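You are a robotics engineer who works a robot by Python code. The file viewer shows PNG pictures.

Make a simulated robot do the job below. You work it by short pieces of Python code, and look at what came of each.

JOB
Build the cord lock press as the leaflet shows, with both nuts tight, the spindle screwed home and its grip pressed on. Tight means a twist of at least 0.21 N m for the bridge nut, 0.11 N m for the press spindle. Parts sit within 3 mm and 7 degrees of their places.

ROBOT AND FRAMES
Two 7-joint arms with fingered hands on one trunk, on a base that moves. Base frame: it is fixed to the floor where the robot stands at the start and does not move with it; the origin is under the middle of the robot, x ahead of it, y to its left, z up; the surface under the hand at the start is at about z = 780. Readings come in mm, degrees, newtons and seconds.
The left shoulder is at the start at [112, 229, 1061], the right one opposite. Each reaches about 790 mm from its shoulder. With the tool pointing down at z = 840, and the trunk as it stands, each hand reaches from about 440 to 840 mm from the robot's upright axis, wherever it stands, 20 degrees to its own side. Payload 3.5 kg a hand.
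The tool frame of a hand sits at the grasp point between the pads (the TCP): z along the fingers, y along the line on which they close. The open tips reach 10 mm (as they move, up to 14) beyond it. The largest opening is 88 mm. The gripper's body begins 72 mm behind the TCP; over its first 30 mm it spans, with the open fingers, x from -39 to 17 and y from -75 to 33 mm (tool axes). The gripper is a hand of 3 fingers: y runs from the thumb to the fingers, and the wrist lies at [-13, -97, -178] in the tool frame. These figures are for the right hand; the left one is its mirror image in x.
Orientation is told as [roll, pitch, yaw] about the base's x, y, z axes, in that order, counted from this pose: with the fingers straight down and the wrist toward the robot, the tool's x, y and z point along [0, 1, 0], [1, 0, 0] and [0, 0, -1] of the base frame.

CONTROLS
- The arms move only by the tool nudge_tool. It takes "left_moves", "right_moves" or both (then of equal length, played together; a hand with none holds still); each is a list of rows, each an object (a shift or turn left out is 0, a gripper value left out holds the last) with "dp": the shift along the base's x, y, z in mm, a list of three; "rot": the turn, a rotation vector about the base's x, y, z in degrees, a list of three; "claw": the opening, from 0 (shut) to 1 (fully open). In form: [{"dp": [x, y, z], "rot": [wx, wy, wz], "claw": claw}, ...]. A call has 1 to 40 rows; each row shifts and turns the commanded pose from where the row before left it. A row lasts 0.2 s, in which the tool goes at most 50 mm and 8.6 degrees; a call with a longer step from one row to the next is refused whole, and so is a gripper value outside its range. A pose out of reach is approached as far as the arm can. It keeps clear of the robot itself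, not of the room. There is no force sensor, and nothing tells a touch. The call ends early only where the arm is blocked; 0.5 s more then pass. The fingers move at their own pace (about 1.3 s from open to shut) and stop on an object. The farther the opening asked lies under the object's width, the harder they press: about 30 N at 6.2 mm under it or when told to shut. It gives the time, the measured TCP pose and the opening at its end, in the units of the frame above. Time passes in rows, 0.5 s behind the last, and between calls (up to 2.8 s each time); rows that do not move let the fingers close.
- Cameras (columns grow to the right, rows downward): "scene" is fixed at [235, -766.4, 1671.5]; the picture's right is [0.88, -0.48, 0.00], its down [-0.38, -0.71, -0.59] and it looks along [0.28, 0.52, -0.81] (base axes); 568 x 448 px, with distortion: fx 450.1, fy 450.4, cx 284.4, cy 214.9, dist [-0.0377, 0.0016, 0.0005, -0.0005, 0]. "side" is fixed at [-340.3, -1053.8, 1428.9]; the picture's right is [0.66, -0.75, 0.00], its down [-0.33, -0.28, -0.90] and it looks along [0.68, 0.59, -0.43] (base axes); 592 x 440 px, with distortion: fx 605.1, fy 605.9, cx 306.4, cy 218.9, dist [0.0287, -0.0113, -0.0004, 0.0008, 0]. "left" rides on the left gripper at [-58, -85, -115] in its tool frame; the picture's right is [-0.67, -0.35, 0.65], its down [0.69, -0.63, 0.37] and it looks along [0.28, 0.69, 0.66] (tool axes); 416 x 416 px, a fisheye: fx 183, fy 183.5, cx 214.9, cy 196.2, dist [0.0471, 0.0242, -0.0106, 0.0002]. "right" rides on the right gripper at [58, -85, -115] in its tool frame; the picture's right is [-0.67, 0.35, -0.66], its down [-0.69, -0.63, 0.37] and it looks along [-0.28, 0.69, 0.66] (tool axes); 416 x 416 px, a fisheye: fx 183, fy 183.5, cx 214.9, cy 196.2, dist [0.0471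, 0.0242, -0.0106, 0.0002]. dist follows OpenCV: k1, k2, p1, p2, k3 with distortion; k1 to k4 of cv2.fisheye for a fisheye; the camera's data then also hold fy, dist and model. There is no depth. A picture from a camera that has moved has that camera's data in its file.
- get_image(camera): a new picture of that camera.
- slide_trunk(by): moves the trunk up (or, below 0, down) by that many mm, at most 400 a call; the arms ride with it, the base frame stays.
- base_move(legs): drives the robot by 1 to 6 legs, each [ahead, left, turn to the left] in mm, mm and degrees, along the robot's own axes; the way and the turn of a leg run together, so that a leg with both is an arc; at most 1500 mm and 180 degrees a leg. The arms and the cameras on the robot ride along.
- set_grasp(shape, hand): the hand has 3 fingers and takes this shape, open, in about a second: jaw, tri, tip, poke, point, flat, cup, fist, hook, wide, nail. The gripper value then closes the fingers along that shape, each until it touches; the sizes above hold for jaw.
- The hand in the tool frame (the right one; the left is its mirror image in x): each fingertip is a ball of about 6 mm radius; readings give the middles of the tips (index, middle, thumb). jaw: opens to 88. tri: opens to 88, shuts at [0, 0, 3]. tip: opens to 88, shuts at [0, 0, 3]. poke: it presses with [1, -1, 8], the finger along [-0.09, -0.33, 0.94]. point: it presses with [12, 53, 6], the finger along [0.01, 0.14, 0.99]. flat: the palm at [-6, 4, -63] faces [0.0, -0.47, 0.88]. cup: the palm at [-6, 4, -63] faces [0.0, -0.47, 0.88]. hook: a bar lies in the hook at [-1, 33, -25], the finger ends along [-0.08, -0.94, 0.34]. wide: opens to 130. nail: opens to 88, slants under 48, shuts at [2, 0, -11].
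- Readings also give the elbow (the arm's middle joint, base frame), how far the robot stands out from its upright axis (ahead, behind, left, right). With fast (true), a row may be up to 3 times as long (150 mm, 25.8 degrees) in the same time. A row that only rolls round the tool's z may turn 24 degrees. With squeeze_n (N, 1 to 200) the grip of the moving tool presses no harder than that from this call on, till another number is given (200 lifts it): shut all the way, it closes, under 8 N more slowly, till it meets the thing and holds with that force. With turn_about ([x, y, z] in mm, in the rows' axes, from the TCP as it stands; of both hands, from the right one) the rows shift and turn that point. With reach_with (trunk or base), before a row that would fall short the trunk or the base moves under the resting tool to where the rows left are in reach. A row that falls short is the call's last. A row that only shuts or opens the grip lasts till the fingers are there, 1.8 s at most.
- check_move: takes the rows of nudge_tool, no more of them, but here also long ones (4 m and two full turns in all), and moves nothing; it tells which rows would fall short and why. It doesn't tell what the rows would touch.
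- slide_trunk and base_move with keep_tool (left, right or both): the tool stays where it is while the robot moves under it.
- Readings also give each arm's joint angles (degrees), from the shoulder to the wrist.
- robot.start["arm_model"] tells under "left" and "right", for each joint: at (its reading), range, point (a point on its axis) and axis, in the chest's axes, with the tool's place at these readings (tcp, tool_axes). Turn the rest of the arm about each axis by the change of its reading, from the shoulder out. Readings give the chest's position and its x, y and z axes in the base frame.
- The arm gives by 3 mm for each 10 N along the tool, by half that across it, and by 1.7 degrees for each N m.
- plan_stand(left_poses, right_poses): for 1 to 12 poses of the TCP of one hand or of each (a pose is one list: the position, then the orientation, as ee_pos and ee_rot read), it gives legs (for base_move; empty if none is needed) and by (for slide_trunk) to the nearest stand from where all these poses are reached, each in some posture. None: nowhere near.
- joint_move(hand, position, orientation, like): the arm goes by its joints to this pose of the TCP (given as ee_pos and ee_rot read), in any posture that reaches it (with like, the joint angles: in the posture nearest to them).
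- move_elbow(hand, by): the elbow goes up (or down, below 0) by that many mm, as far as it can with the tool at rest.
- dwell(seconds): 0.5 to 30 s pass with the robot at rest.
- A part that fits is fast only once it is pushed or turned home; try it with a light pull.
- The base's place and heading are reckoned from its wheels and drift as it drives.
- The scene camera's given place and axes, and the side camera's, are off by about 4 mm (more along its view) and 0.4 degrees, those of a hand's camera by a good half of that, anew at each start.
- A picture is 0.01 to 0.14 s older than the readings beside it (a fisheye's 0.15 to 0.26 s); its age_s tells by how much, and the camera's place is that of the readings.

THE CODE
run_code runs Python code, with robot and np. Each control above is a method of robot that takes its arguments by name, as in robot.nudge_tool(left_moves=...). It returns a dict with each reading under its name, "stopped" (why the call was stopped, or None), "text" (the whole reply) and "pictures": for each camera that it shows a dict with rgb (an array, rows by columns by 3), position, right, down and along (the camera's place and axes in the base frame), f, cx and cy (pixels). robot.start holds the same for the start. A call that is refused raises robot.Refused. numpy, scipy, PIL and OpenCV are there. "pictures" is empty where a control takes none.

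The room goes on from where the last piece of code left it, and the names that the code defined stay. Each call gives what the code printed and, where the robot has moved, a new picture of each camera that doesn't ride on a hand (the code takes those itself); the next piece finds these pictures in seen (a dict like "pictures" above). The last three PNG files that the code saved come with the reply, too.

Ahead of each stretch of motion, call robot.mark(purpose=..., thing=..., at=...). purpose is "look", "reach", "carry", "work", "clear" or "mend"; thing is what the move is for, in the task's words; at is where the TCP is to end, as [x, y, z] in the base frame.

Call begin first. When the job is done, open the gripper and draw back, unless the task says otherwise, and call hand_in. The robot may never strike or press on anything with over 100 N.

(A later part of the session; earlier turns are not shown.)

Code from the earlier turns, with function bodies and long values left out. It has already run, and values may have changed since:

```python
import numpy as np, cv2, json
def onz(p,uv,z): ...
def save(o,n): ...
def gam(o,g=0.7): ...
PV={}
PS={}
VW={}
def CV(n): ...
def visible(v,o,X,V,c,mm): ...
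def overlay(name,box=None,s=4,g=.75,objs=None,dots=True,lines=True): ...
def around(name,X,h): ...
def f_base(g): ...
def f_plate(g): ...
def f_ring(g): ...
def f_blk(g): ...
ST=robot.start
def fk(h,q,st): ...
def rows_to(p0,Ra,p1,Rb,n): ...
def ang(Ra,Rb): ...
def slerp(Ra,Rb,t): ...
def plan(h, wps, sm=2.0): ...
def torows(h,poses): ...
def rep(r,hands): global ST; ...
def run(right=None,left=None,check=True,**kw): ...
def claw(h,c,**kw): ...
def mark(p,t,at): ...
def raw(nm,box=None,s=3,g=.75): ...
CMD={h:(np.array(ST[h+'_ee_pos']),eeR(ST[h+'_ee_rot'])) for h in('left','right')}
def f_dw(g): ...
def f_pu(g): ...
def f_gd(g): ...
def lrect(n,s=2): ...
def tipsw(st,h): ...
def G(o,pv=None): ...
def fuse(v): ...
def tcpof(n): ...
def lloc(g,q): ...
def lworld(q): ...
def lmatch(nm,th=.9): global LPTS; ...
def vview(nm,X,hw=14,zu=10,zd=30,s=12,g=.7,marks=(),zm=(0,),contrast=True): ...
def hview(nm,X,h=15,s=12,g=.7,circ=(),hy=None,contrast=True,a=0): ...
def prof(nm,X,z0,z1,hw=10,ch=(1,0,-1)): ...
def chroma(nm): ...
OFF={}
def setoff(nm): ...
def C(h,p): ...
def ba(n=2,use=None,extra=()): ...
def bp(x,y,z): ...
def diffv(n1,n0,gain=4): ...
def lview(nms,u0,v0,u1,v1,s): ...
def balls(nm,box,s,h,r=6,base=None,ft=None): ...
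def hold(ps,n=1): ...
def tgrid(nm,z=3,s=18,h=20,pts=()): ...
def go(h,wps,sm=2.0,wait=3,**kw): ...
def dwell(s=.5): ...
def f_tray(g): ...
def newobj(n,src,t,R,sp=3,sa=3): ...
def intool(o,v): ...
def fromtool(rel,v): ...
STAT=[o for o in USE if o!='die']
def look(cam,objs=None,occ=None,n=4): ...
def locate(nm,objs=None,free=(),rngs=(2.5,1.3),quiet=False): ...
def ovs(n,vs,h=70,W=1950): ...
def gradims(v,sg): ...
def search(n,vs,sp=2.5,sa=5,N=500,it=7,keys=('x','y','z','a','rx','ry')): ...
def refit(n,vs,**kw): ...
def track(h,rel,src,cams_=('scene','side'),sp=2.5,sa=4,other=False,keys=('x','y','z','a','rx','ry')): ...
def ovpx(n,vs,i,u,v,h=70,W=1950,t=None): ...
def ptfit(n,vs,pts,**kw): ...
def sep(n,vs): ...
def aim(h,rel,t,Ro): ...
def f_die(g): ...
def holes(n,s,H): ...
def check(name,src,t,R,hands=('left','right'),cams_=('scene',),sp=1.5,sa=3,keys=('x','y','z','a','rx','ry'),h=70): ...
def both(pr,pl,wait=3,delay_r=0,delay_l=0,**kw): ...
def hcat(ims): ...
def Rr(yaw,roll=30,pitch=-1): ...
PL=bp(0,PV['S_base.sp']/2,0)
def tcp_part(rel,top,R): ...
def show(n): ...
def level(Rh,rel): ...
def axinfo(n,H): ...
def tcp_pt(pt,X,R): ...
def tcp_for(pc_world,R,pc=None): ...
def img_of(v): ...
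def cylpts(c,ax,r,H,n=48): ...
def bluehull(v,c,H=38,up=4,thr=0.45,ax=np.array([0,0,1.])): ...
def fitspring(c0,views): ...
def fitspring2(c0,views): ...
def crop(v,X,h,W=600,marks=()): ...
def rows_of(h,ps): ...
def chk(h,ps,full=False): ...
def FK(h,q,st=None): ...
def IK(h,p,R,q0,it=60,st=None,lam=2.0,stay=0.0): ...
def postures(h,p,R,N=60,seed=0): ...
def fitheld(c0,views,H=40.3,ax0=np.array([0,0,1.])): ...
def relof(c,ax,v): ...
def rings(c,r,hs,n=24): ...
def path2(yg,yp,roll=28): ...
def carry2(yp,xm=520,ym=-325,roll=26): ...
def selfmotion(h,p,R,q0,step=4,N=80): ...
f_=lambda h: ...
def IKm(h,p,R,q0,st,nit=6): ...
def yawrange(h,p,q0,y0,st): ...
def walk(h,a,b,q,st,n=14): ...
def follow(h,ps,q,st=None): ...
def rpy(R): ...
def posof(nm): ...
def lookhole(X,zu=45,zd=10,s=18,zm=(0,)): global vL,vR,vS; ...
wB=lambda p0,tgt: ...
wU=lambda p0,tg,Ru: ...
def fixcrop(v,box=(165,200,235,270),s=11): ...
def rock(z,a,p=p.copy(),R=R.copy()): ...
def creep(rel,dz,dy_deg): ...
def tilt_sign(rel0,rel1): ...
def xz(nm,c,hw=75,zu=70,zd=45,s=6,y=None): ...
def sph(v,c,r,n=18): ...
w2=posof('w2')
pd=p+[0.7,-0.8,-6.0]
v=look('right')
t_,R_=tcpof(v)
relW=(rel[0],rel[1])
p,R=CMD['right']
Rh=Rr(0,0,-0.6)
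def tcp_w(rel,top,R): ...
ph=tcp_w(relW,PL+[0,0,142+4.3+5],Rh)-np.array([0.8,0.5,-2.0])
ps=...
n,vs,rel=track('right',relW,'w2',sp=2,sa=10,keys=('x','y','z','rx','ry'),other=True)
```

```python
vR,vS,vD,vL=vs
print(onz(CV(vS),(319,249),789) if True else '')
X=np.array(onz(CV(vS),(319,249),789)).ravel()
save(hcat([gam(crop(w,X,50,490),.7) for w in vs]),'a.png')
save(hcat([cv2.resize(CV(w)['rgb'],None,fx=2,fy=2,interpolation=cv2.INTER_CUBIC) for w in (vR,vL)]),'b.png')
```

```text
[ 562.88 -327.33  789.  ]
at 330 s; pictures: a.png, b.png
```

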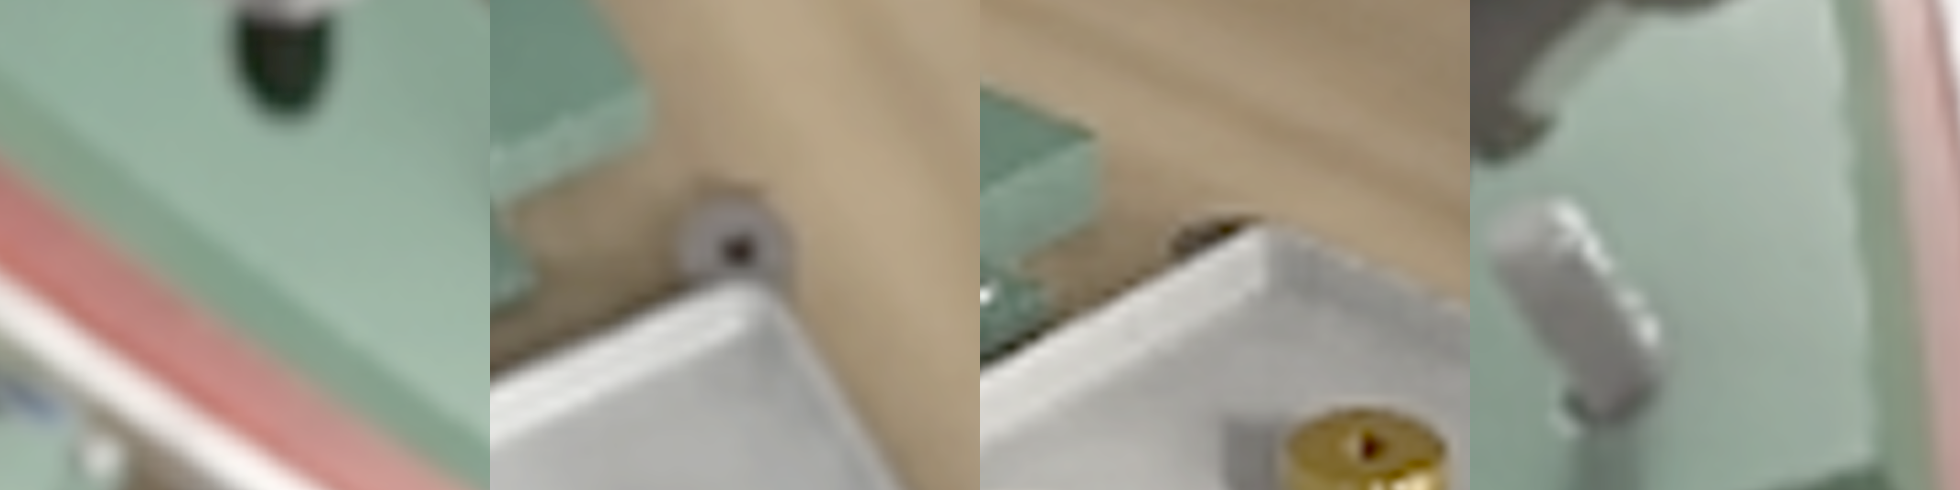

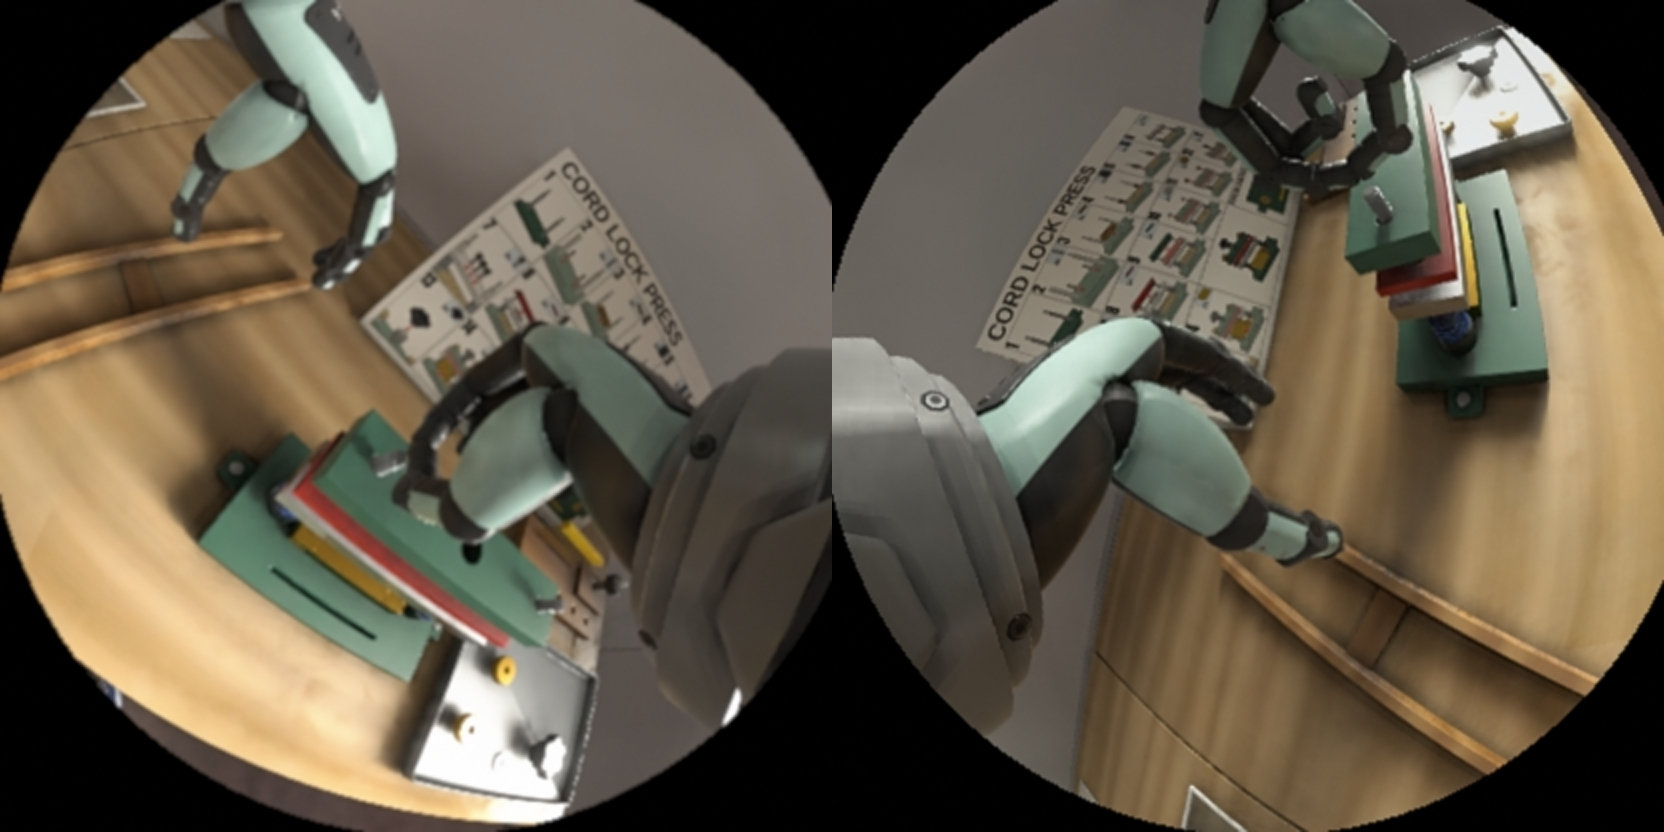

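```python
seen_=set();rows=[]
for nm_,w in VW.items():
    st=w.get('st') or {}
    if 'right_fingertips' in st:
        ft=st['right_fingertips']; 
        key=(st['right_shape'],str(ft))
        if key in seen_: continue
        seen_.add(key); rows.append((st['right_shape'],st['right_grip_width'],ft,nm_))
for s_ in ('tri','tip','jaw'):
    print(s_)
    for x in sorted([x for x in rows if x[0]==s_],key=lambda x:x[1]): print('  ',x[1],x[2],x[3])
n=newobj('w2T','w2',np.array([562.9,-327.3,789.]),np.eye(3),2,1)
for k in('a','rx','ry','z'): PS[n+'.'+k]=0
VW[vS]['objs']=[o for o in VW[vS]['objs'] if not o.startswith('w2')]+[n]
refit(n,[vS],sp=2,sa=1,keys=('x','y'))
save(hcat([hview(vS,posof(n),h=40,s=10,circ=[12,3.9]),hview(vS,[562.9,-327.3,801],h=40,s=10,circ=[12]),hview('right324',[562.9,-327.3,801],h=40,s=10,circ=[12])]),'a.png')
```

```text
tri
   17.7 [[7.7, 13.8, 2.9], [-8.1, 13.1, 2.1], [-0.3, -15.8, 1.5]] right182
   17.9 [[9.0, 15.1, 3.8], [-8.0, 13.8, 3.0], [-1.1, -16.0, 1.9]] right173
   17.9 [[7.0, 14.0, 2.4], [-8.1, 13.1, 2.1], [0.1, -16.7, 2.1]] right179
   17.9 [[8.1, 15.2, 4.0], [-8.1, 13.1, 2.1], [-0.3, -15.8, 1.5]] right185
   18.4 [[7.4, 13.8, 4.3], [-8.1, 13.1, 2.1], [0.1, -16.7, 2.1]] right178
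   19.0 [[7.5, 15.6, 3.3], [-8.0, 13.8, 3.0], [-0.3, -15.8, 1.4]] right166
   20.1 [[7.8, 14.8, 2.7], [-8.0, 13.8, 3.0], [-0.2, -16.0, 2.0]] right165
   41.0 [[8.3, 26.7, 4.8], [-7.8, 27.3, 3.6], [-0.4, -27.1, 2.0]] right176
   41.9 [[6.6, 27.2, 4.2], [-9.1, 26.1, 1.5], [-0.2, -27.8, 2.0]] left188
   42.2 [[7.1, 27.5, 2.8], [-8.4, 26.4, 2.8], [0.7, -27.2, 1.4]] right164
tip
   0.0 [[3.9, -10.4, -3.5], [-7.2, -2.2, -43.8], [-4.6, 5.2, -1.4]] right35
   0.0 [[3.7, 2.0, 3.1], [-7.1, -3.0, -45.8], [-0.1, -4.9, 1.8]] right46
   0.0 [[3.3, -5.9, 0.2], [-6.9, -3.5, -47.1], [-5.2, 2.4, -0.8]] right47
   0.0 [[0.6, 2.6, 3.0], [-7.5, -3.2, -47.5], [-2.3, -4.2, 2.0]] right53
   0.0 [[1.2, 3.6, 2.4], [-7.0, -2.3, -47.7], [-1.2, -3.6, 2.0]] right62
   2.1 [[2.7, -1.4, 0.4], [-7.2, -0.9, -49.8], [-3.3, 7.9, -4.2]] right28
   2.6 [[1.2, 5.8, 3.3], [-6.7, -1.9, -48.3], [-1.5, -7.7, 2.0]] right24
   2.7 [[1.2, 5.8, 3.3], [-6.7, -1.9, -48.3], [-2.6, -7.6, 2.2]] right20
   2.9 [[0.7, 7.1, 3.5], [-6.7, -1.9, -48.3], [0.2, -7.5, 1.6]] right16
   3.0 [[0.7, 7.1, 3.5], [-6.7, -1.9, -48.3], [1.0, -7.2, 1.5]] right12
   4.0 [[0.5, 6.3, 3.8], [-7.0, -2.5, -43.8], [-2.7, -8.2, 0.8]] right10
   4.3 [[3.2, 3.3, 2.8], [-7.7, -2.4, -45.0], [-1.1, -4.0, 1.0]] right52
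   4.6 [[0.7, 5.5, 1.4], [-6.9, -1.5, -49.2], [1.4, -5.1, 0.4]] right82
   5.4 [[1.4, 6.7, 2.7], [-6.9, -1.5, -49.2], [-0.1, -7.9, 2.2]] right71
   5.5 [[1.4, 6.7, 2.7], [-7.4, -3.1, -44.2], [-0.1, -7.9, 2.2]] right68
   9.8 [[0.9, 11.1, 4.4], [-7.5, -1.9, -50.5], [0.7, -13.0, 2.4]] right218
   10.0 [[0.9, 11.1, 4.4], [-7.5, -1.9, -50.5], [-0.3, -12.6, 3.2]] right237
   10.1 [[-0.9, 11.4, 3.1], [-7.2, -2.8, -39.9], [-1.6, -10.8, 2.6]] right39
   10.5 [[0.9, 11.1, 4.4], [-7.5, -1.9, -50.5], [-0.2, -13.2, 1.9]] right225
   11.1 [[0.9, 11.1, 4.4], [-7.5, -1.9, -50.5], [1.0, -12.7, 2.2]] right234
   11.7 [[0.9, 11.1, 4.4], [-7.0, -3.1, -45.2], [0.7, -13.1, 2.0]] right217
   12.7 [[0.9, 12.3, 4.4], [-7.0, -3.5, -40.9], [-0.5, -14.0, 2.4]] right65
   14.0 [[0.8, 9.7, 2.3], [-7.2, -3.2, -39.4], [-0.4, -12.3, 2.2]] right163
   15.8 [[0.4, 12.7, 3.5], [-6.8, -1.9, -48.6], [0.2, -12.4, 1.7]] right260
   16.0 [[0.8, 11.1, 3.4], [-6.8, -2.8, -48.8], [-0.8, -12.4, 2.4]] right246
   16.0 [[0.8, 11.1, 3.4], [-7.0, -1.5, -50.2], [-0.8, -12.4, 2.4]] right249
   16.1 [[0.4, 12.7, 3.5], [-7.7, -2.9, -45.1], [0.0, -12.9, 2.3]] right259
   16.6 [[-0.5, 15.0, 4.6], [-7.2, -2.9, -39.7], [0.5, -16.2, 2.3]] right51
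   17.0 [[-0.2, 11.9, 2.7], [-6.3, -2.8, -46.3], [-0.8, -12.4, 2.4]] right245
   18.7 [[0.4, 15.1, 3.2], [-6.9, -3.1, -40.3], [-1.0, -15.5, 1.8]] right57
   19.4 [[-0.1, 14.6, 2.3], [-7.2, -2.8, -39.9], [-0.9, -16.7, 2.0]] right43
   20.3 [[0.4, 15.9, 2.7], [-6.4, -3.0, -40.4], [-0.9, -17.0, 1.5]] right31
   20.4 [[0.4, 14.0, 3.1], [-6.9, -2.7, -39.6], [-0.6, -16.2, 2.2]] right5
   20.5 [[1.3, 15.1, 3.0], [-7.2, -3.3, -44.6], [0.4, -16.4, 2.8]] right154
   20.6 [[0.4, 15.7, 2.8], [-6.3, -1.8, -49.1], [0.7, -15.7, 2.3]] right137
   21.1 [[-0.3, 14.6, 3.0], [-6.5, -1.9, -49.2], [0.4, -16.4, 2.8]] right155
   21.2 [[0.4, 15.7, 2.8], [-7.3, -3.2, -45.4], [0.1, -15.7, 1.9]] right136
   21.7 [[0.1, 14.6, 3.1], [-6.3, -1.8, -49.1], [1.1, -17.5, 2.3]] right142
   21.7 [[-0.2, 15.9, 3.2], [-6.3, -1.8, -49.1], [-0.2, -15.3, 1.8]] right146
   26.0 [[-0.3, 19.0, 3.8], [-6.7, -4.1, -39.3], [0.4, -19.6, 2.0]] right86
   26.6 [[-0.4, 20.1, 4.2], [-6.9, -4.0, -39.9], [0.4, -21.0, 2.4]] right240
   27.6 [[0.0, 19.5, 3.1], [-6.7, -4.1, -39.3], [0.1, -21.2, 2.8]] right129
   27.6 [[0.4, 20.1, 2.6], [-8.4, -3.1, -40.0], [-0.3, -20.4, 3.3]] left212
   27.8 [[0.7, 18.9, 2.5], [-7.1, -2.8, -42.2], [-0.1, -20.0, 2.1]] right266
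   28.1 [[0.7, 18.9, 2.5], [-7.1, -2.6, -39.7], [-0.1, -20.0, 2.1]] left269
   28.6 [[0.6, 19.1, 2.9], [-6.9, -2.7, -39.6], [0.6, -20.8, 2.2]] right1
   30.0 [[-0.6, 19.8, 3.5], [-8.2, -3.6, -40.0], [-0.2, -21.1, 2.2]] right255
   30.1 [[0.1, 18.7, 2.5], [-6.7, -4.1, -39.3], [0.4, -19.6, 2.0]] right90
   30.2 [[-0.6, 19.8, 3.5], [-8.2, -3.6, -40.0], [-0.3, -20.3, 1.4]] right252
   31.4 [[0.3, 22.0, 3.6], [-6.7, -4.1, -39.3], [-0.2, -23.0, 2.2]] left94
   39.4 [[0.2, 26.1, 3.8], [-6.7, -4.1, -39.3], [-0.7, -27.0, 2.9]] right134
   39.7 [[0.3, 26.2, 4.9], [-7.2, -3.2, -39.4], [-0.4, -26.7, 2.3]] right161
   40.1 [[-0.7, 26.4, 3.2], [-7.7, -2.9, -40.0], [-0.8, -27.2, 1.9]] left149
   40.1 [[-0.7, 26.4, 3.2], [-8.5, -3.1, -39.6], [-0.7, -26.7, 1.9]] right152
jaw
   87.7 [[5.3, 48.9, 1.5], [-8.9, 50.1, 2.8], [0.1, -49.8, 1.1]] scene0
{'scene333': (47, 0.17)}
w2T {'x': 562.86, 'y': -329.13, 'z': 789.0, 'a': 0.0, 'rx': 0.0, 'ry': 0.0}
Traceback (most recent call last):
  File "code178", line 15, in <module>
    refit(n,[vS],sp=2,sa=1,keys=('x','y'))
    ~~~~~^^^^^^^^^^^^^^^^^^^^^^^^^^^^^^^^^
  File "code55", line 32, in refit
    r=intool(n,vs[0]);print('in tool',r[0],Rot.from_matrix(r[1]@R0).as_rotvec(degrees=True),{w:len(VW[w]['meas'].get(n,[[]])[0]) for w in vs});return r
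  File "code54", line 7, in intool
    p,R=tcpof(v);t,Ro=pose(G(o));return R.T@(t-p),R.T@Ro
        ~~~~~^^^
  File "code13", line 30, in tcpof
    v=VW[n];e=np.array([PV['%s.%d'%(n,i)] for i in range(6)]);p,R=v['tcp'];return p+e[:3],RV(e[3:])@R
                        ~~^^^^^^^^^^^^^^^
KeyError: 'scene333.0'
at 330 s; pictures: none, as the robot has not moved
```

```python
c=np.array([562.9,-328.2,789.])
save(hcat([hview(vS,c,h=40,s=8,circ=[12,3.9]),hview(vS,[c[0],c[1],801],h=40,s=8,circ=[12]),hview('right324',[c[0],c[1],801],h=40,s=8,circ=[12])]),'a.png')
print(ST['right_joint angles'])
```

```text
[92.6, 61.9, -51.1, 124.8, 103.9, -119.5, 118.3]
at 330 s; pictures: a.png
```

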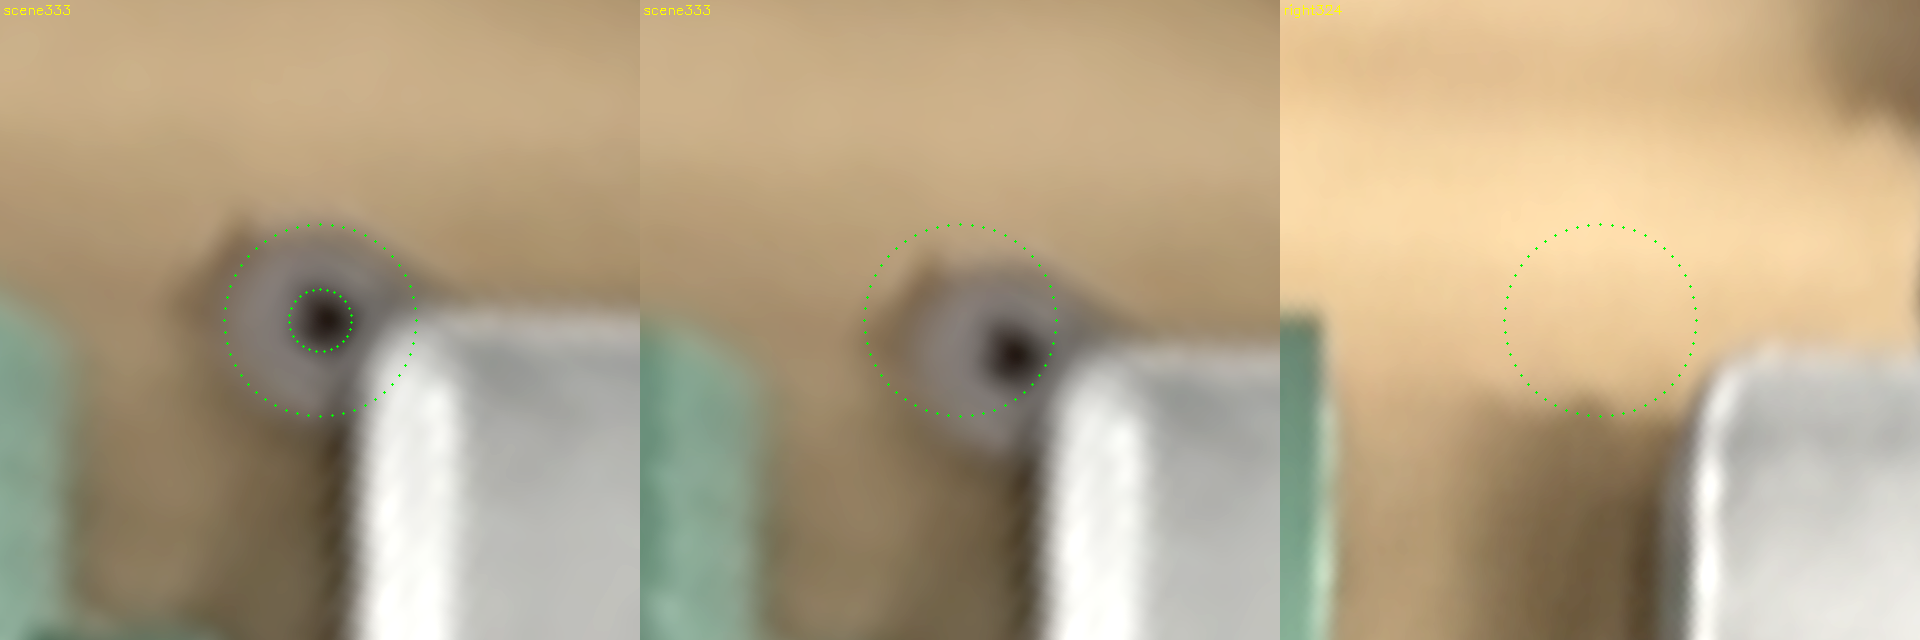

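```python
W2=np.array([563.,-328.7,789.])
mark('mend','washer',[563,-327,792])
Rt=Rr(10,2.5,-2)
p,R=CMD['right']
ps=plan('right',[(p+[2,-12,16],None,12),(np.array([545,-230,968.]),None,42),(np.array([563,-322,925.]),Rt,42),(np.array([562,-327.5,840.]),Rt,30)])
ps2=ps+[[np.array([562,-327.5,z]),Rt,None] for z in (820,800,788)]
print(len(ps),chk('right',ps2))
r=run(right=hold(ps,1))
r=robot.set_grasp(shape='tri',hand='right'); rep(r,['right'])
r=go('right',[(np.array([562,-327.5,812.]),Rt,8,0.35)],wait=3)
n=newobj('w2T','w2',W2,np.eye(3),2,1)
for k in('a','rx','ry','z'): PS[n+'.'+k]=0
v=look('right',objs=STAT+[n]); locate(v,objs=STAT); vS=look('scene',objs=STAT+[n])
refit(n,[v],sp=2,sa=1,keys=('x','y'))
print(ST['right_joint angles'])
save(hcat([cv2.resize(CV(v)['rgb'],None,fx=1.6,fy=1.6,interpolation=cv2.INTER_CUBIC),hview(v,posof(n),h=33.25,s=10,circ=[12,3.9]),gam(crop(vS,[480,-290,890],80,665),.7)]),'a.png')
```

```text
12 every row is in reach
t 332.7 right [563.2, -328.2, 838.0] [2.8, -2.1, 9.8] err [ 1.2 -0.7 -2. ] [ 0.31 -0.05 -0.19] w 0.0 [[2.8, 2.2, -11.0], [-7.3, -1.9, -48.2], [2.2, -5.7, -12.6]]
t 333.6 right [563.2, -328.3, 838.2] [2.8, -2.1, 9.8] err [ 1.2 -0.8 -1.8] [ 0.31 -0.05 -0.19] w 79.6 [[6.4, 45.1, 3.8], [-7.8, 45.8, 4.1], [-0.1, -47.5, 2.1]]
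t 335.7 right [562.5, -327.7, 811.6] [2.8, -2.1, 9.8] err [ 0.5 -0.2 -0.4] [ 0.31 -0.05 -0.19] w 30.7 [[7.2, 21.9, 3.2], [-6.8, 22.1, 2.5], [-0.4, -22.8, 2.8]]
{'right336': (144, 0.14)}
right336 res [-0.6   0.39 -0.12  0.01 -0.    0.01] true [ 562.39 -327.25  811.28] off [ 0.39  0.25 -0.72] [ 0.3  -0.04 -0.15]
{'right336': (37, 0.18)}
w2T {'x': 562.68, 'y': -327.99, 'z': 789.0, 'a': 0.0, 'rx': 0.0, 'ry': 0.0}
in tool [-1.86 -0.66 22.21] [ 1.85 -2.96  9.89] {'right336': 37}
[39.0, 77.0, -21.3, 111.6, 80.7, -69.3, 51.5]
at 336 s; pictures: scene, side, a.png
```

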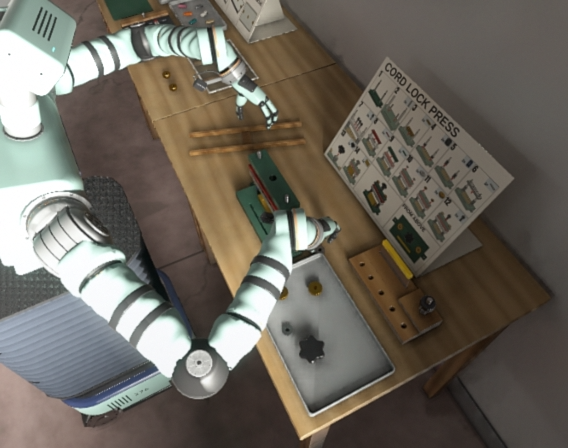

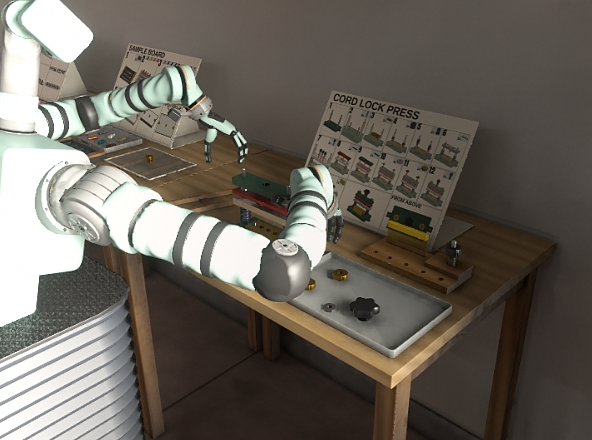

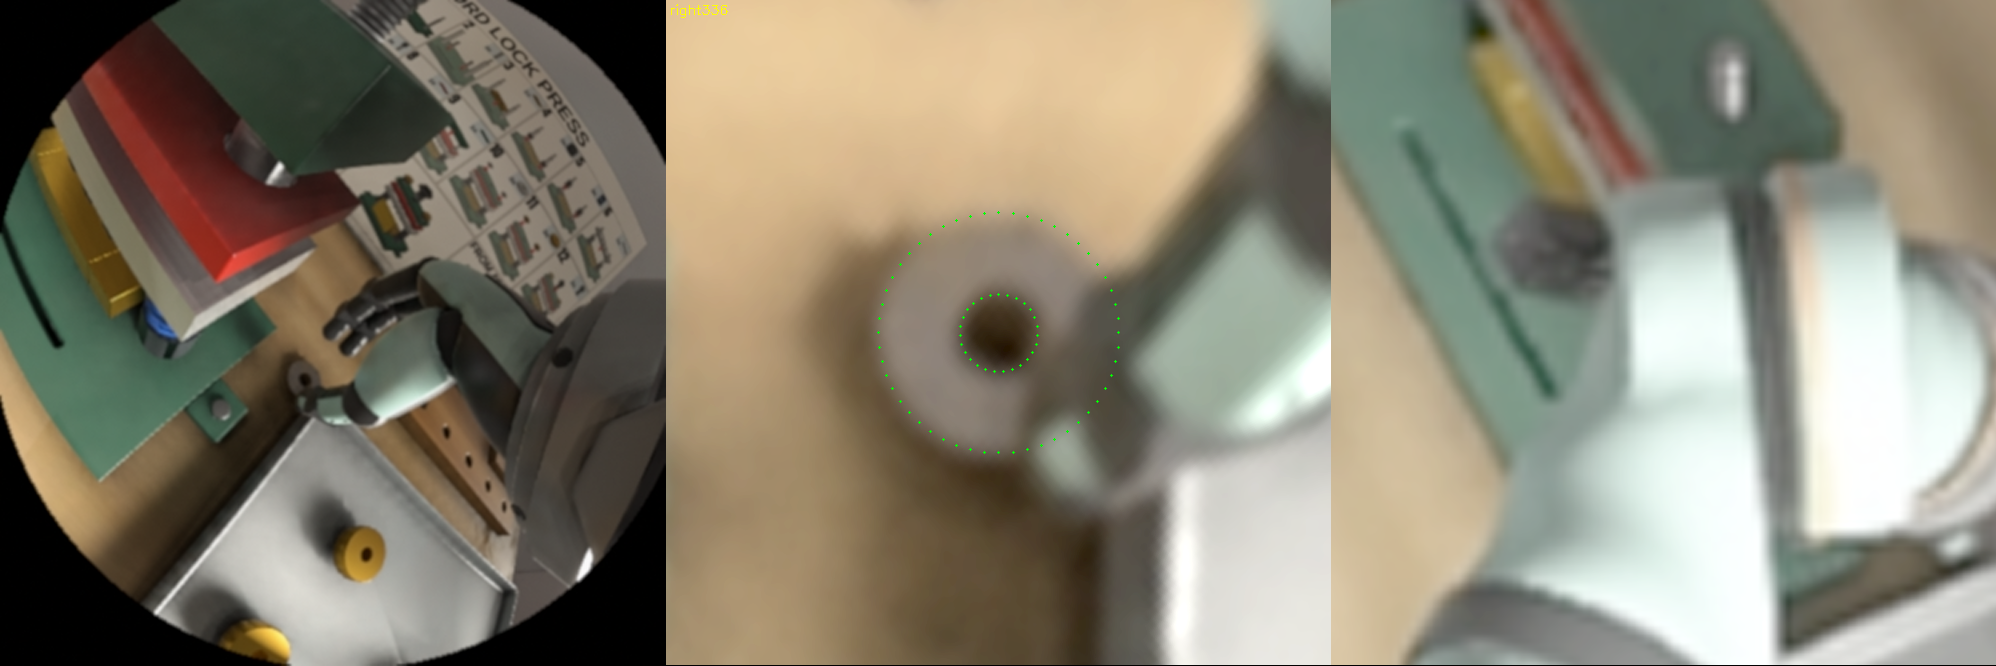

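```python
W2=np.array([563.1,-328.2,788.3])
tg=W2+[0,1.2,0]-Rt@np.array([-0.3,-0.2,2.7])
pc=tg-OFF['right'][0]; Rc=OFF['right'][1].T@Rt; print(tg)
r=go('right',[(pc+[0,0,4],Rc,6)],sm=1)
v=look('right'); locate(v); t_,R_=tcpof(v); print(R_.T@(W2-t_), t_-tg)
save(hcat([gam(crop(v,W2+[0,0,5],45,800),.7),hview(v,W2,h=25,s=16,circ=[12,3.9])]),'a.png')
```

```text
[ 563.17 -326.8   791.02]
t 337.2 right [564.0, -327.9, 794.5] [2.4, -1.8, 10.3] err [ 1.22 -0.84 -1.24] [0.17 0.14 0.15] w 30.6 [[7.2, 21.9, 3.2], [-6.5, 21.3, 3.7], [-0.4, -22.8, 2.8]]
{'right338': (124, 0.17)}
right338 res [-0.4   0.93 -0.17 -0.05  0.01 -0.02] true [ 564.4  -326.87  794.51] off [ 1.62  0.19 -1.23] [0.13 0.16 0.18]
[-1.33 -1.71  6.11] [ 1.23 -0.06  3.49]
at 337 s; pictures: scene, side, a.png
```

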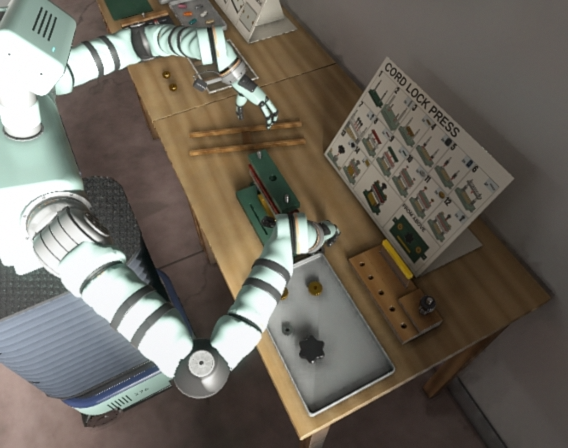

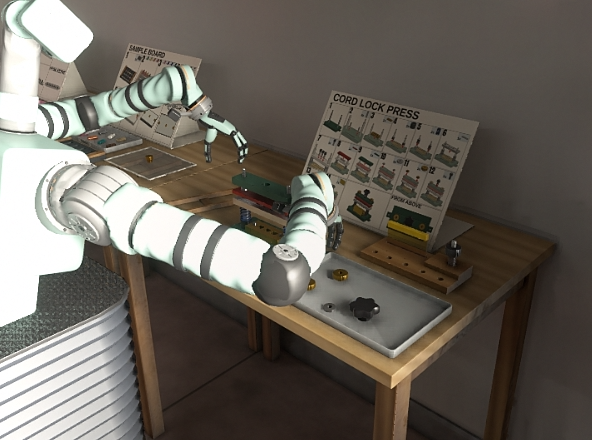

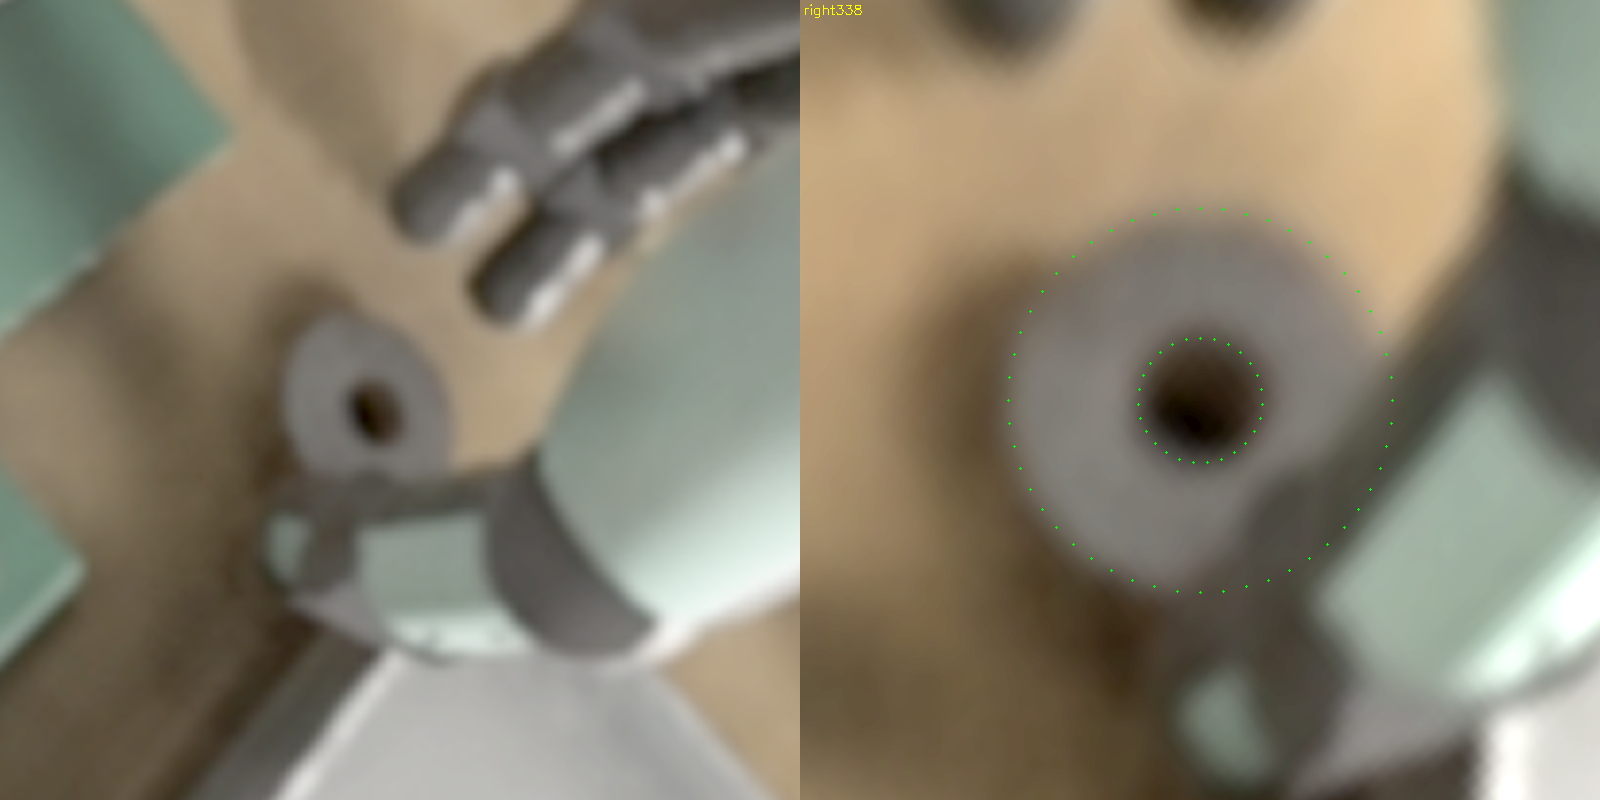

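```python
p,R=CMD['right']
pd=p+[-1.1,0,-5.5]
r=run(right=[[p+[-1.1,0,-3],R,None],[pd,R,None],[pd,R,None],[pd,R,0.0]],squeeze_n=5)
v=look('right'); locate(v); t_,R_=tcpof(v); print(R_.T@(W2-t_))
im1=hcat([gam(crop(v,W2+[0,0,5],45,500),.7),hview(v,W2,h=25,s=10,circ=[12,3.9])])
relW=(R_.T@(W2+[0,0.8,0]-t_),R_.T@np.eye(3))
r=run(right=hold([[pd+[0,0,z],R,None] for z in (3,7)],3))
n,vs,rel=track('right',relW,'w2',sp=1.5,sa=8,cams_=(),keys=('x','y','z','rx','ry'))
save(hcat([im1,gam(crop(vs[0],posof(n),25,500),.7),cv2.resize(ovs(n,vs,25),(500,500))]),'a.png')
```

```text
t 339.1 right [561.9, -326.1, 790.8] [2.4, -1.8, 10.3] err [0.22 0.96 0.56] [0.17 0.14 0.15] w 14.3 [[7.4, 10.5, 3.2], [-7.5, 12.8, 4.1], [-0.3, -16.6, 2.7]]
{'right339': (128, 0.23)}
right339 res [ 0.   -0.03 -0.58  0.15  0.14  0.07] true [ 561.95 -326.33  791.  ] off [0.26 0.73 0.76] [0.36 0.29 0.24]
[-2.17  0.72  2.62]
t 340.2 right [562.3, -326.8, 796.8] [2.4, -1.8, 10.3] err [ 0.62  0.26 -0.44] [0.17 0.14 0.15] w 12.9 [[6.9, 7.1, 2.4], [-6.3, 11.5, 2.3], [-0.4, -12.6, 2.1]]
{'right340': (126, 0.28)}
right340 res [-0.03  0.5   0.15 -0.02 -0.02  0.07] true [ 562.53 -326.31  796.32] off [ 0.85  0.74 -0.92] [0.14 0.16 0.22]
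{'right340': (13, 0.14)}
w2_340 {'x': 562.39, 'y': -327.88, 'z': 792.96, 'a': -0.02, 'rx': -11.84, 'ry': -4.02}
in tool [-1.65 -0.52  3.28] [ -1.39 -14.7   10.15] {'right340': 13}
at 340 s; pictures: scene, side, a.png
```

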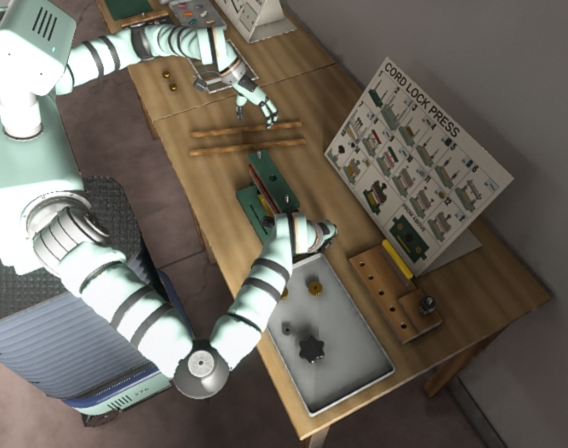

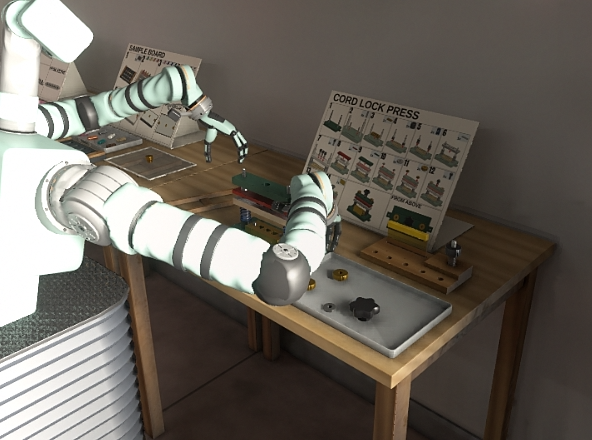

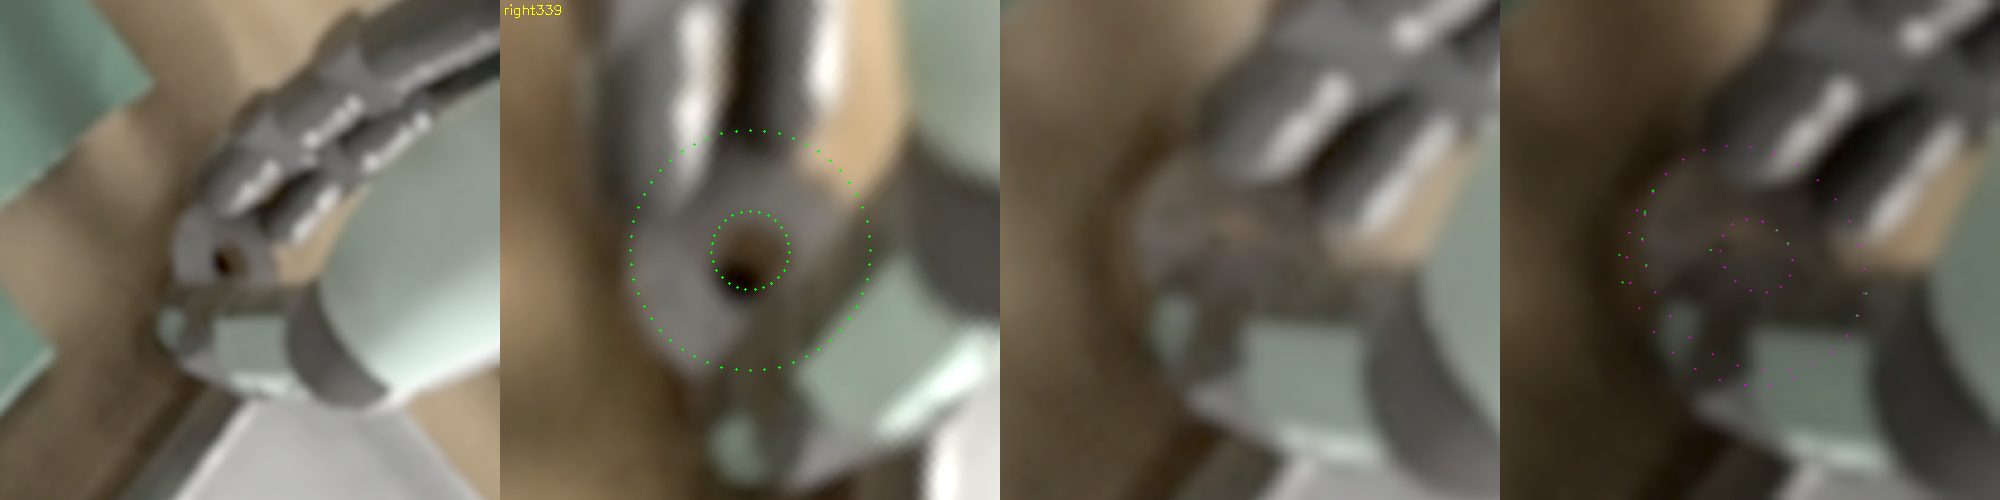

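```python
v=look('right'); locate(v); vS=look('scene'); vL=look('left'); print(ST['right_grip_width'],ST['right_fingertips'])
save(hcat([gam(crop(v,W2+[0,0,5],30,660),.6),hview(v,W2,h=25,s=13.2,circ=[12,3.9]),hview(vS,W2,h=25,s=13.2,circ=[12,3.9])]),'a.png')
```

```text
{'right341': (126, 0.28)}
right341 res [-0.03  0.48  0.16 -0.03 -0.01  0.06] true [ 562.53 -326.33  796.32] off [ 0.85  0.73 -0.91] [0.13 0.16 0.22]
12.9 [[6.9, 7.1, 2.4], [-6.3, 11.5, 2.3], [-0.4, -12.6, 2.1]]
at 340 s; pictures: a.png
```

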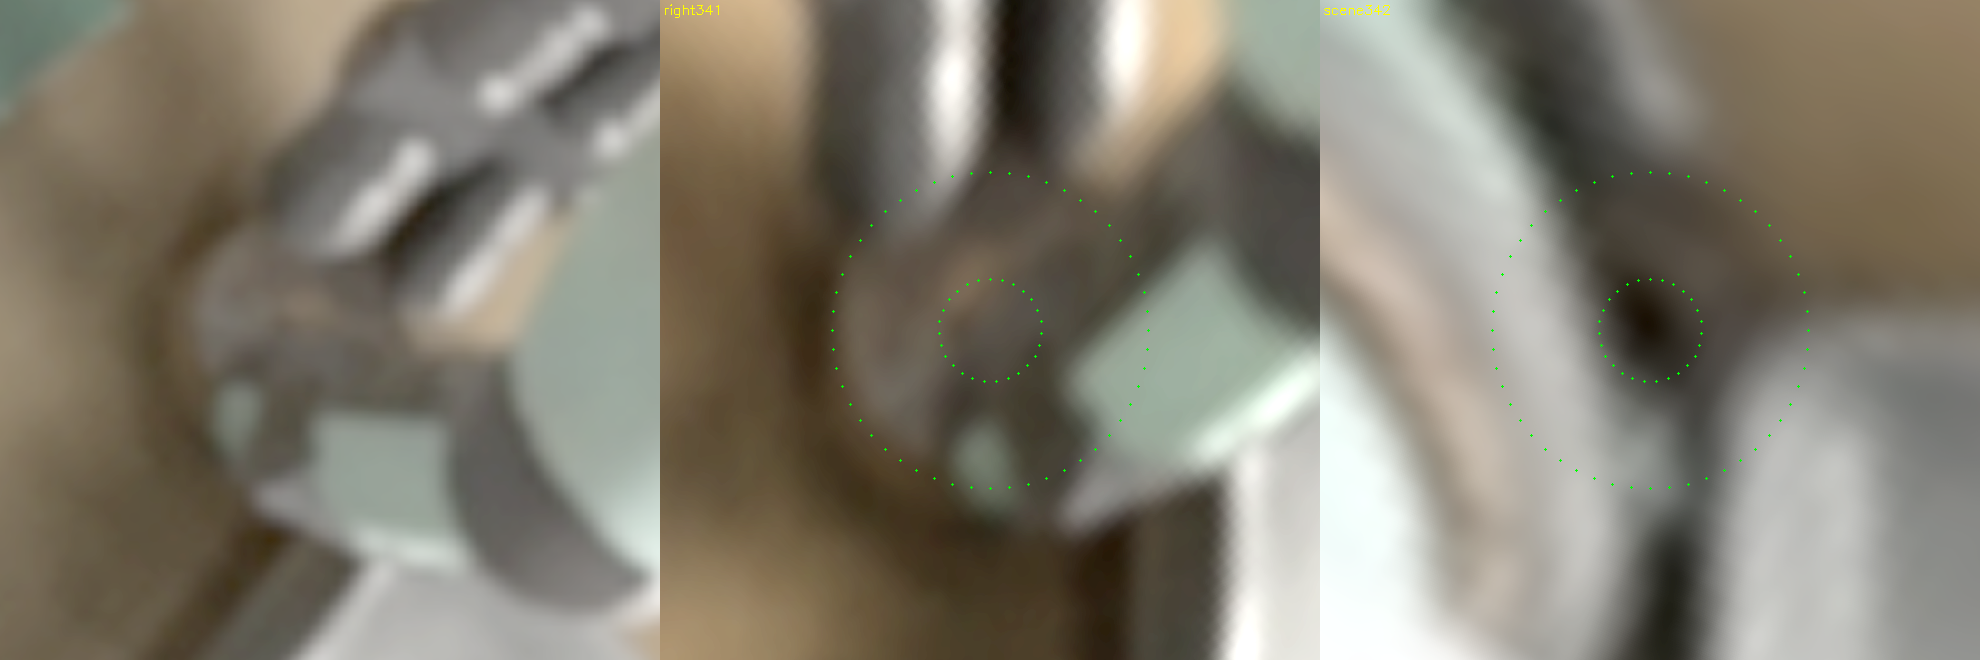

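```python
import re
names=sorted({k.split('.')[0] for k in PV if re.match(r'.*_\d+\.',k)},key=lambda s:int(s.split('_')[-1]))
for n_ in names:
    i=int(n_.split('_')[-1])
    for h in('right','left'):
        vn='%s%d'%(h,i)
        if vn in VW:
            try:
                rr=intool(n_,vn); st=VW[vn]['st']
                print(n_,vn,'t',st['t'],st[h+'_shape'],st[h+'_grip_width'],rr[0],'tcp z',round(tcpof(vn)[0][2],1))
            except Exception as e: print(n_,'err',e)
```

```text
die_96 left96 t 73.2 jaw 26.1 [ 3.89 -0.39 -1.68] tcp z 833.3
die_98 left98 t 73.7 jaw 26.0 [ 2.18 -1.4  -2.29] tcp z 833.6
die_100 left100 t 74.2 jaw 26.0 [ 2.4  -1.28 -1.99] tcp z 833.5
die_102 left102 t 74.7 jaw 25.9 [ 2.97 -1.28 -2.47] tcp z 833.5
die_104 left104 t 79.7 jaw 25.8 [ 3.62 -0.9  -1.4 ] tcp z 841.8
dieS_107 left107 t 81.9 jaw 25.9 [ 4.56  0.02 -0.29] tcp z 841.4
dieS_110 left110 t 83.3 jaw 30.8 [ 0.86 -0.02 -0.04] tcp z 842.9
dieS_113 left113 t 85.2 jaw 30.8 [ 0.86 -0.1   0.36] tcp z 840.9
dieS_116 left116 t 86.9 jaw 30.6 [0.8  0.45 1.56] tcp z 831.4
dieS_119 left119 t 88.5 jaw 28.6 [-0.14  2.73  2.6 ] tcp z 823.5
sl1_138 right138 t 106.7 tip 20.6 [ 4.24  1.56 -1.59] tcp z 968.8
sl1_142 right142 t 108.8 tip 21.7 [ 4.04  0.85 -1.9 ] tcp z 933.8
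sl1_146 right146 t 111.1 tip 21.7 [ 3.56  1.17 -1.23] tcp z 909.4
sl2_155 right155 t 127.8 tip 21.1 [ 2.71  1.69 -1.  ] tcp z 969.8
sl2_158 right158 t 132.3 tip 20.4 [ 2.96  0.45 -1.82] tcp z 823.9
grey_193 left193 t 191.6 jaw 36.1 [-0.88 -0.52 -5.05] tcp z 964.6
grey_197 left197 t 193.7 jaw 36.1 [-0.98 -0.41 -5.  ] tcp z 925.4
grey_201 left201 t 195.8 jaw 36.1 [-0.87 -0.3  -4.89] tcp z 914.0
grey_205 left205 t 198.3 jaw 36.1 [-0.61 -0.25 -4.94] tcp z 874.4
red_273 left273 t 280.1 jaw 17.9 [-1.76  8.04 -5.68] tcp z 964.2
bridge_306 left306 t 306.2 jaw 34.4 [ 0.67 -1.54 -4.83] tcp z 836.4
bridge_309 left309 t 309.9 jaw 34.8 [ 0.52 -1.46 -3.01] tcp z 965.7
bridge_313 left313 t 311.8 jaw 34.3 [ 0.66 -1.41 -2.63] tcp z 952.8
bridge_317 left317 t 313.5 jaw 33.8 [ 0.27 -1.95 -2.44] tcp z 937.6
w2_329 right329 t 326.1 nail 15.9 [ 3.07 -2.3  -9.22] tcp z 807.0
w2_332 right332 t 329.8 nail 0.0 [ -1.38   3.84 -15.54] tcp z 945.0
w2_340 right340 t 340.2 tri 12.9 [-1.65 -0.52  3.28] tcp z 796.3
at 340 s; pictures: none, as the robot has not moved
```

```python
Rn=Rr(3,0,-1)
mark('mend','washer',[563,-329,776])
r=go('right',[(np.array([562.5,-328.5,814.]),Rn,9)],wait=0,sm=1)
r=robot.set_grasp(shape='nail',hand='right'); rep(r,['right'])
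p,R=CMD['right']
tg=W2-Rn@np.array([1.6,-0.8,-11.3]); print(tg)
pc=tg-np.array([0.9,0.6,-1.0]); 
r=run(right=[[p,R,0.39]]+hold(plan('right',[(pc+[0,0,14],Rn,10),(pc+[0,0,6],Rn,4)],1),3))
n=newobj('w2T','w2',W2,np.eye(3),2,1)
for k in('a','rx','ry','z'): PS[n+'.'+k]=0
v=look('right',objs=STAT+[n]); locate(v,objs=STAT); refit(n,[v],sp=2,sa=1,keys=('x','y')); t_,R_=tcpof(v)
save(hcat([gam(crop(v,W2+[0,0,5],45,800),.7),hview(v,posof(n),h=25,s=16,circ=[12,3.9])]),'a.png')
```

```text
t 341.1 right [562.6, -327.8, 812.4] [-0.1, -0.8, 3.0] err [ 0.1  0.7 -1.6] [-0.11  0.19 -0.  ] w 13.8 [[7.0, 7.3, 2.1], [-6.3, 11.5, 2.3], [-0.4, -12.6, 2.1]]
t 342.0 right [562.8, -327.7, 812.6] [-0.1, -1.0, 3.1] err [ 0.3  0.8 -1.4] [-0.1  -0.01  0.1 ] w 80.6 [[0.8, 46.7, 2.2], [-8.0, -3.3, -37.5], [0.3, -48.1, 2.2]]
[ 564.18 -329.75  777.02]
t 345.8 right [563.6, -329.6, 784.0] [-0.3, -0.8, 3.1] err [ 0.32  0.75 -0.02] [-0.31  0.18  0.1 ] w 34.2 [[1.2, 23.1, -10.9], [-7.2, -3.3, -40.5], [0.7, -24.4, -11.0]]
{'right344': (93, 0.18)}
right344 res [ 0.56 -0.2   0.04  0.12 -0.06  0.01] true [ 564.17 -329.57  783.4 ] off [ 0.89  0.78 -0.62] [-0.07  0.17  0.07]
{'right344': (36, 0.19)}
w2T {'x': 557.19, 'y': -327.71, 'z': 788.3, 'a': 0.0, 'rx': 0.0, 'ry': 0.0}
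in tool [ 2.22 -6.8  -5.  ] [0.83 0.03 3.08] {'right344': 36}
at 346 s; pictures: scene, side, a.png
```

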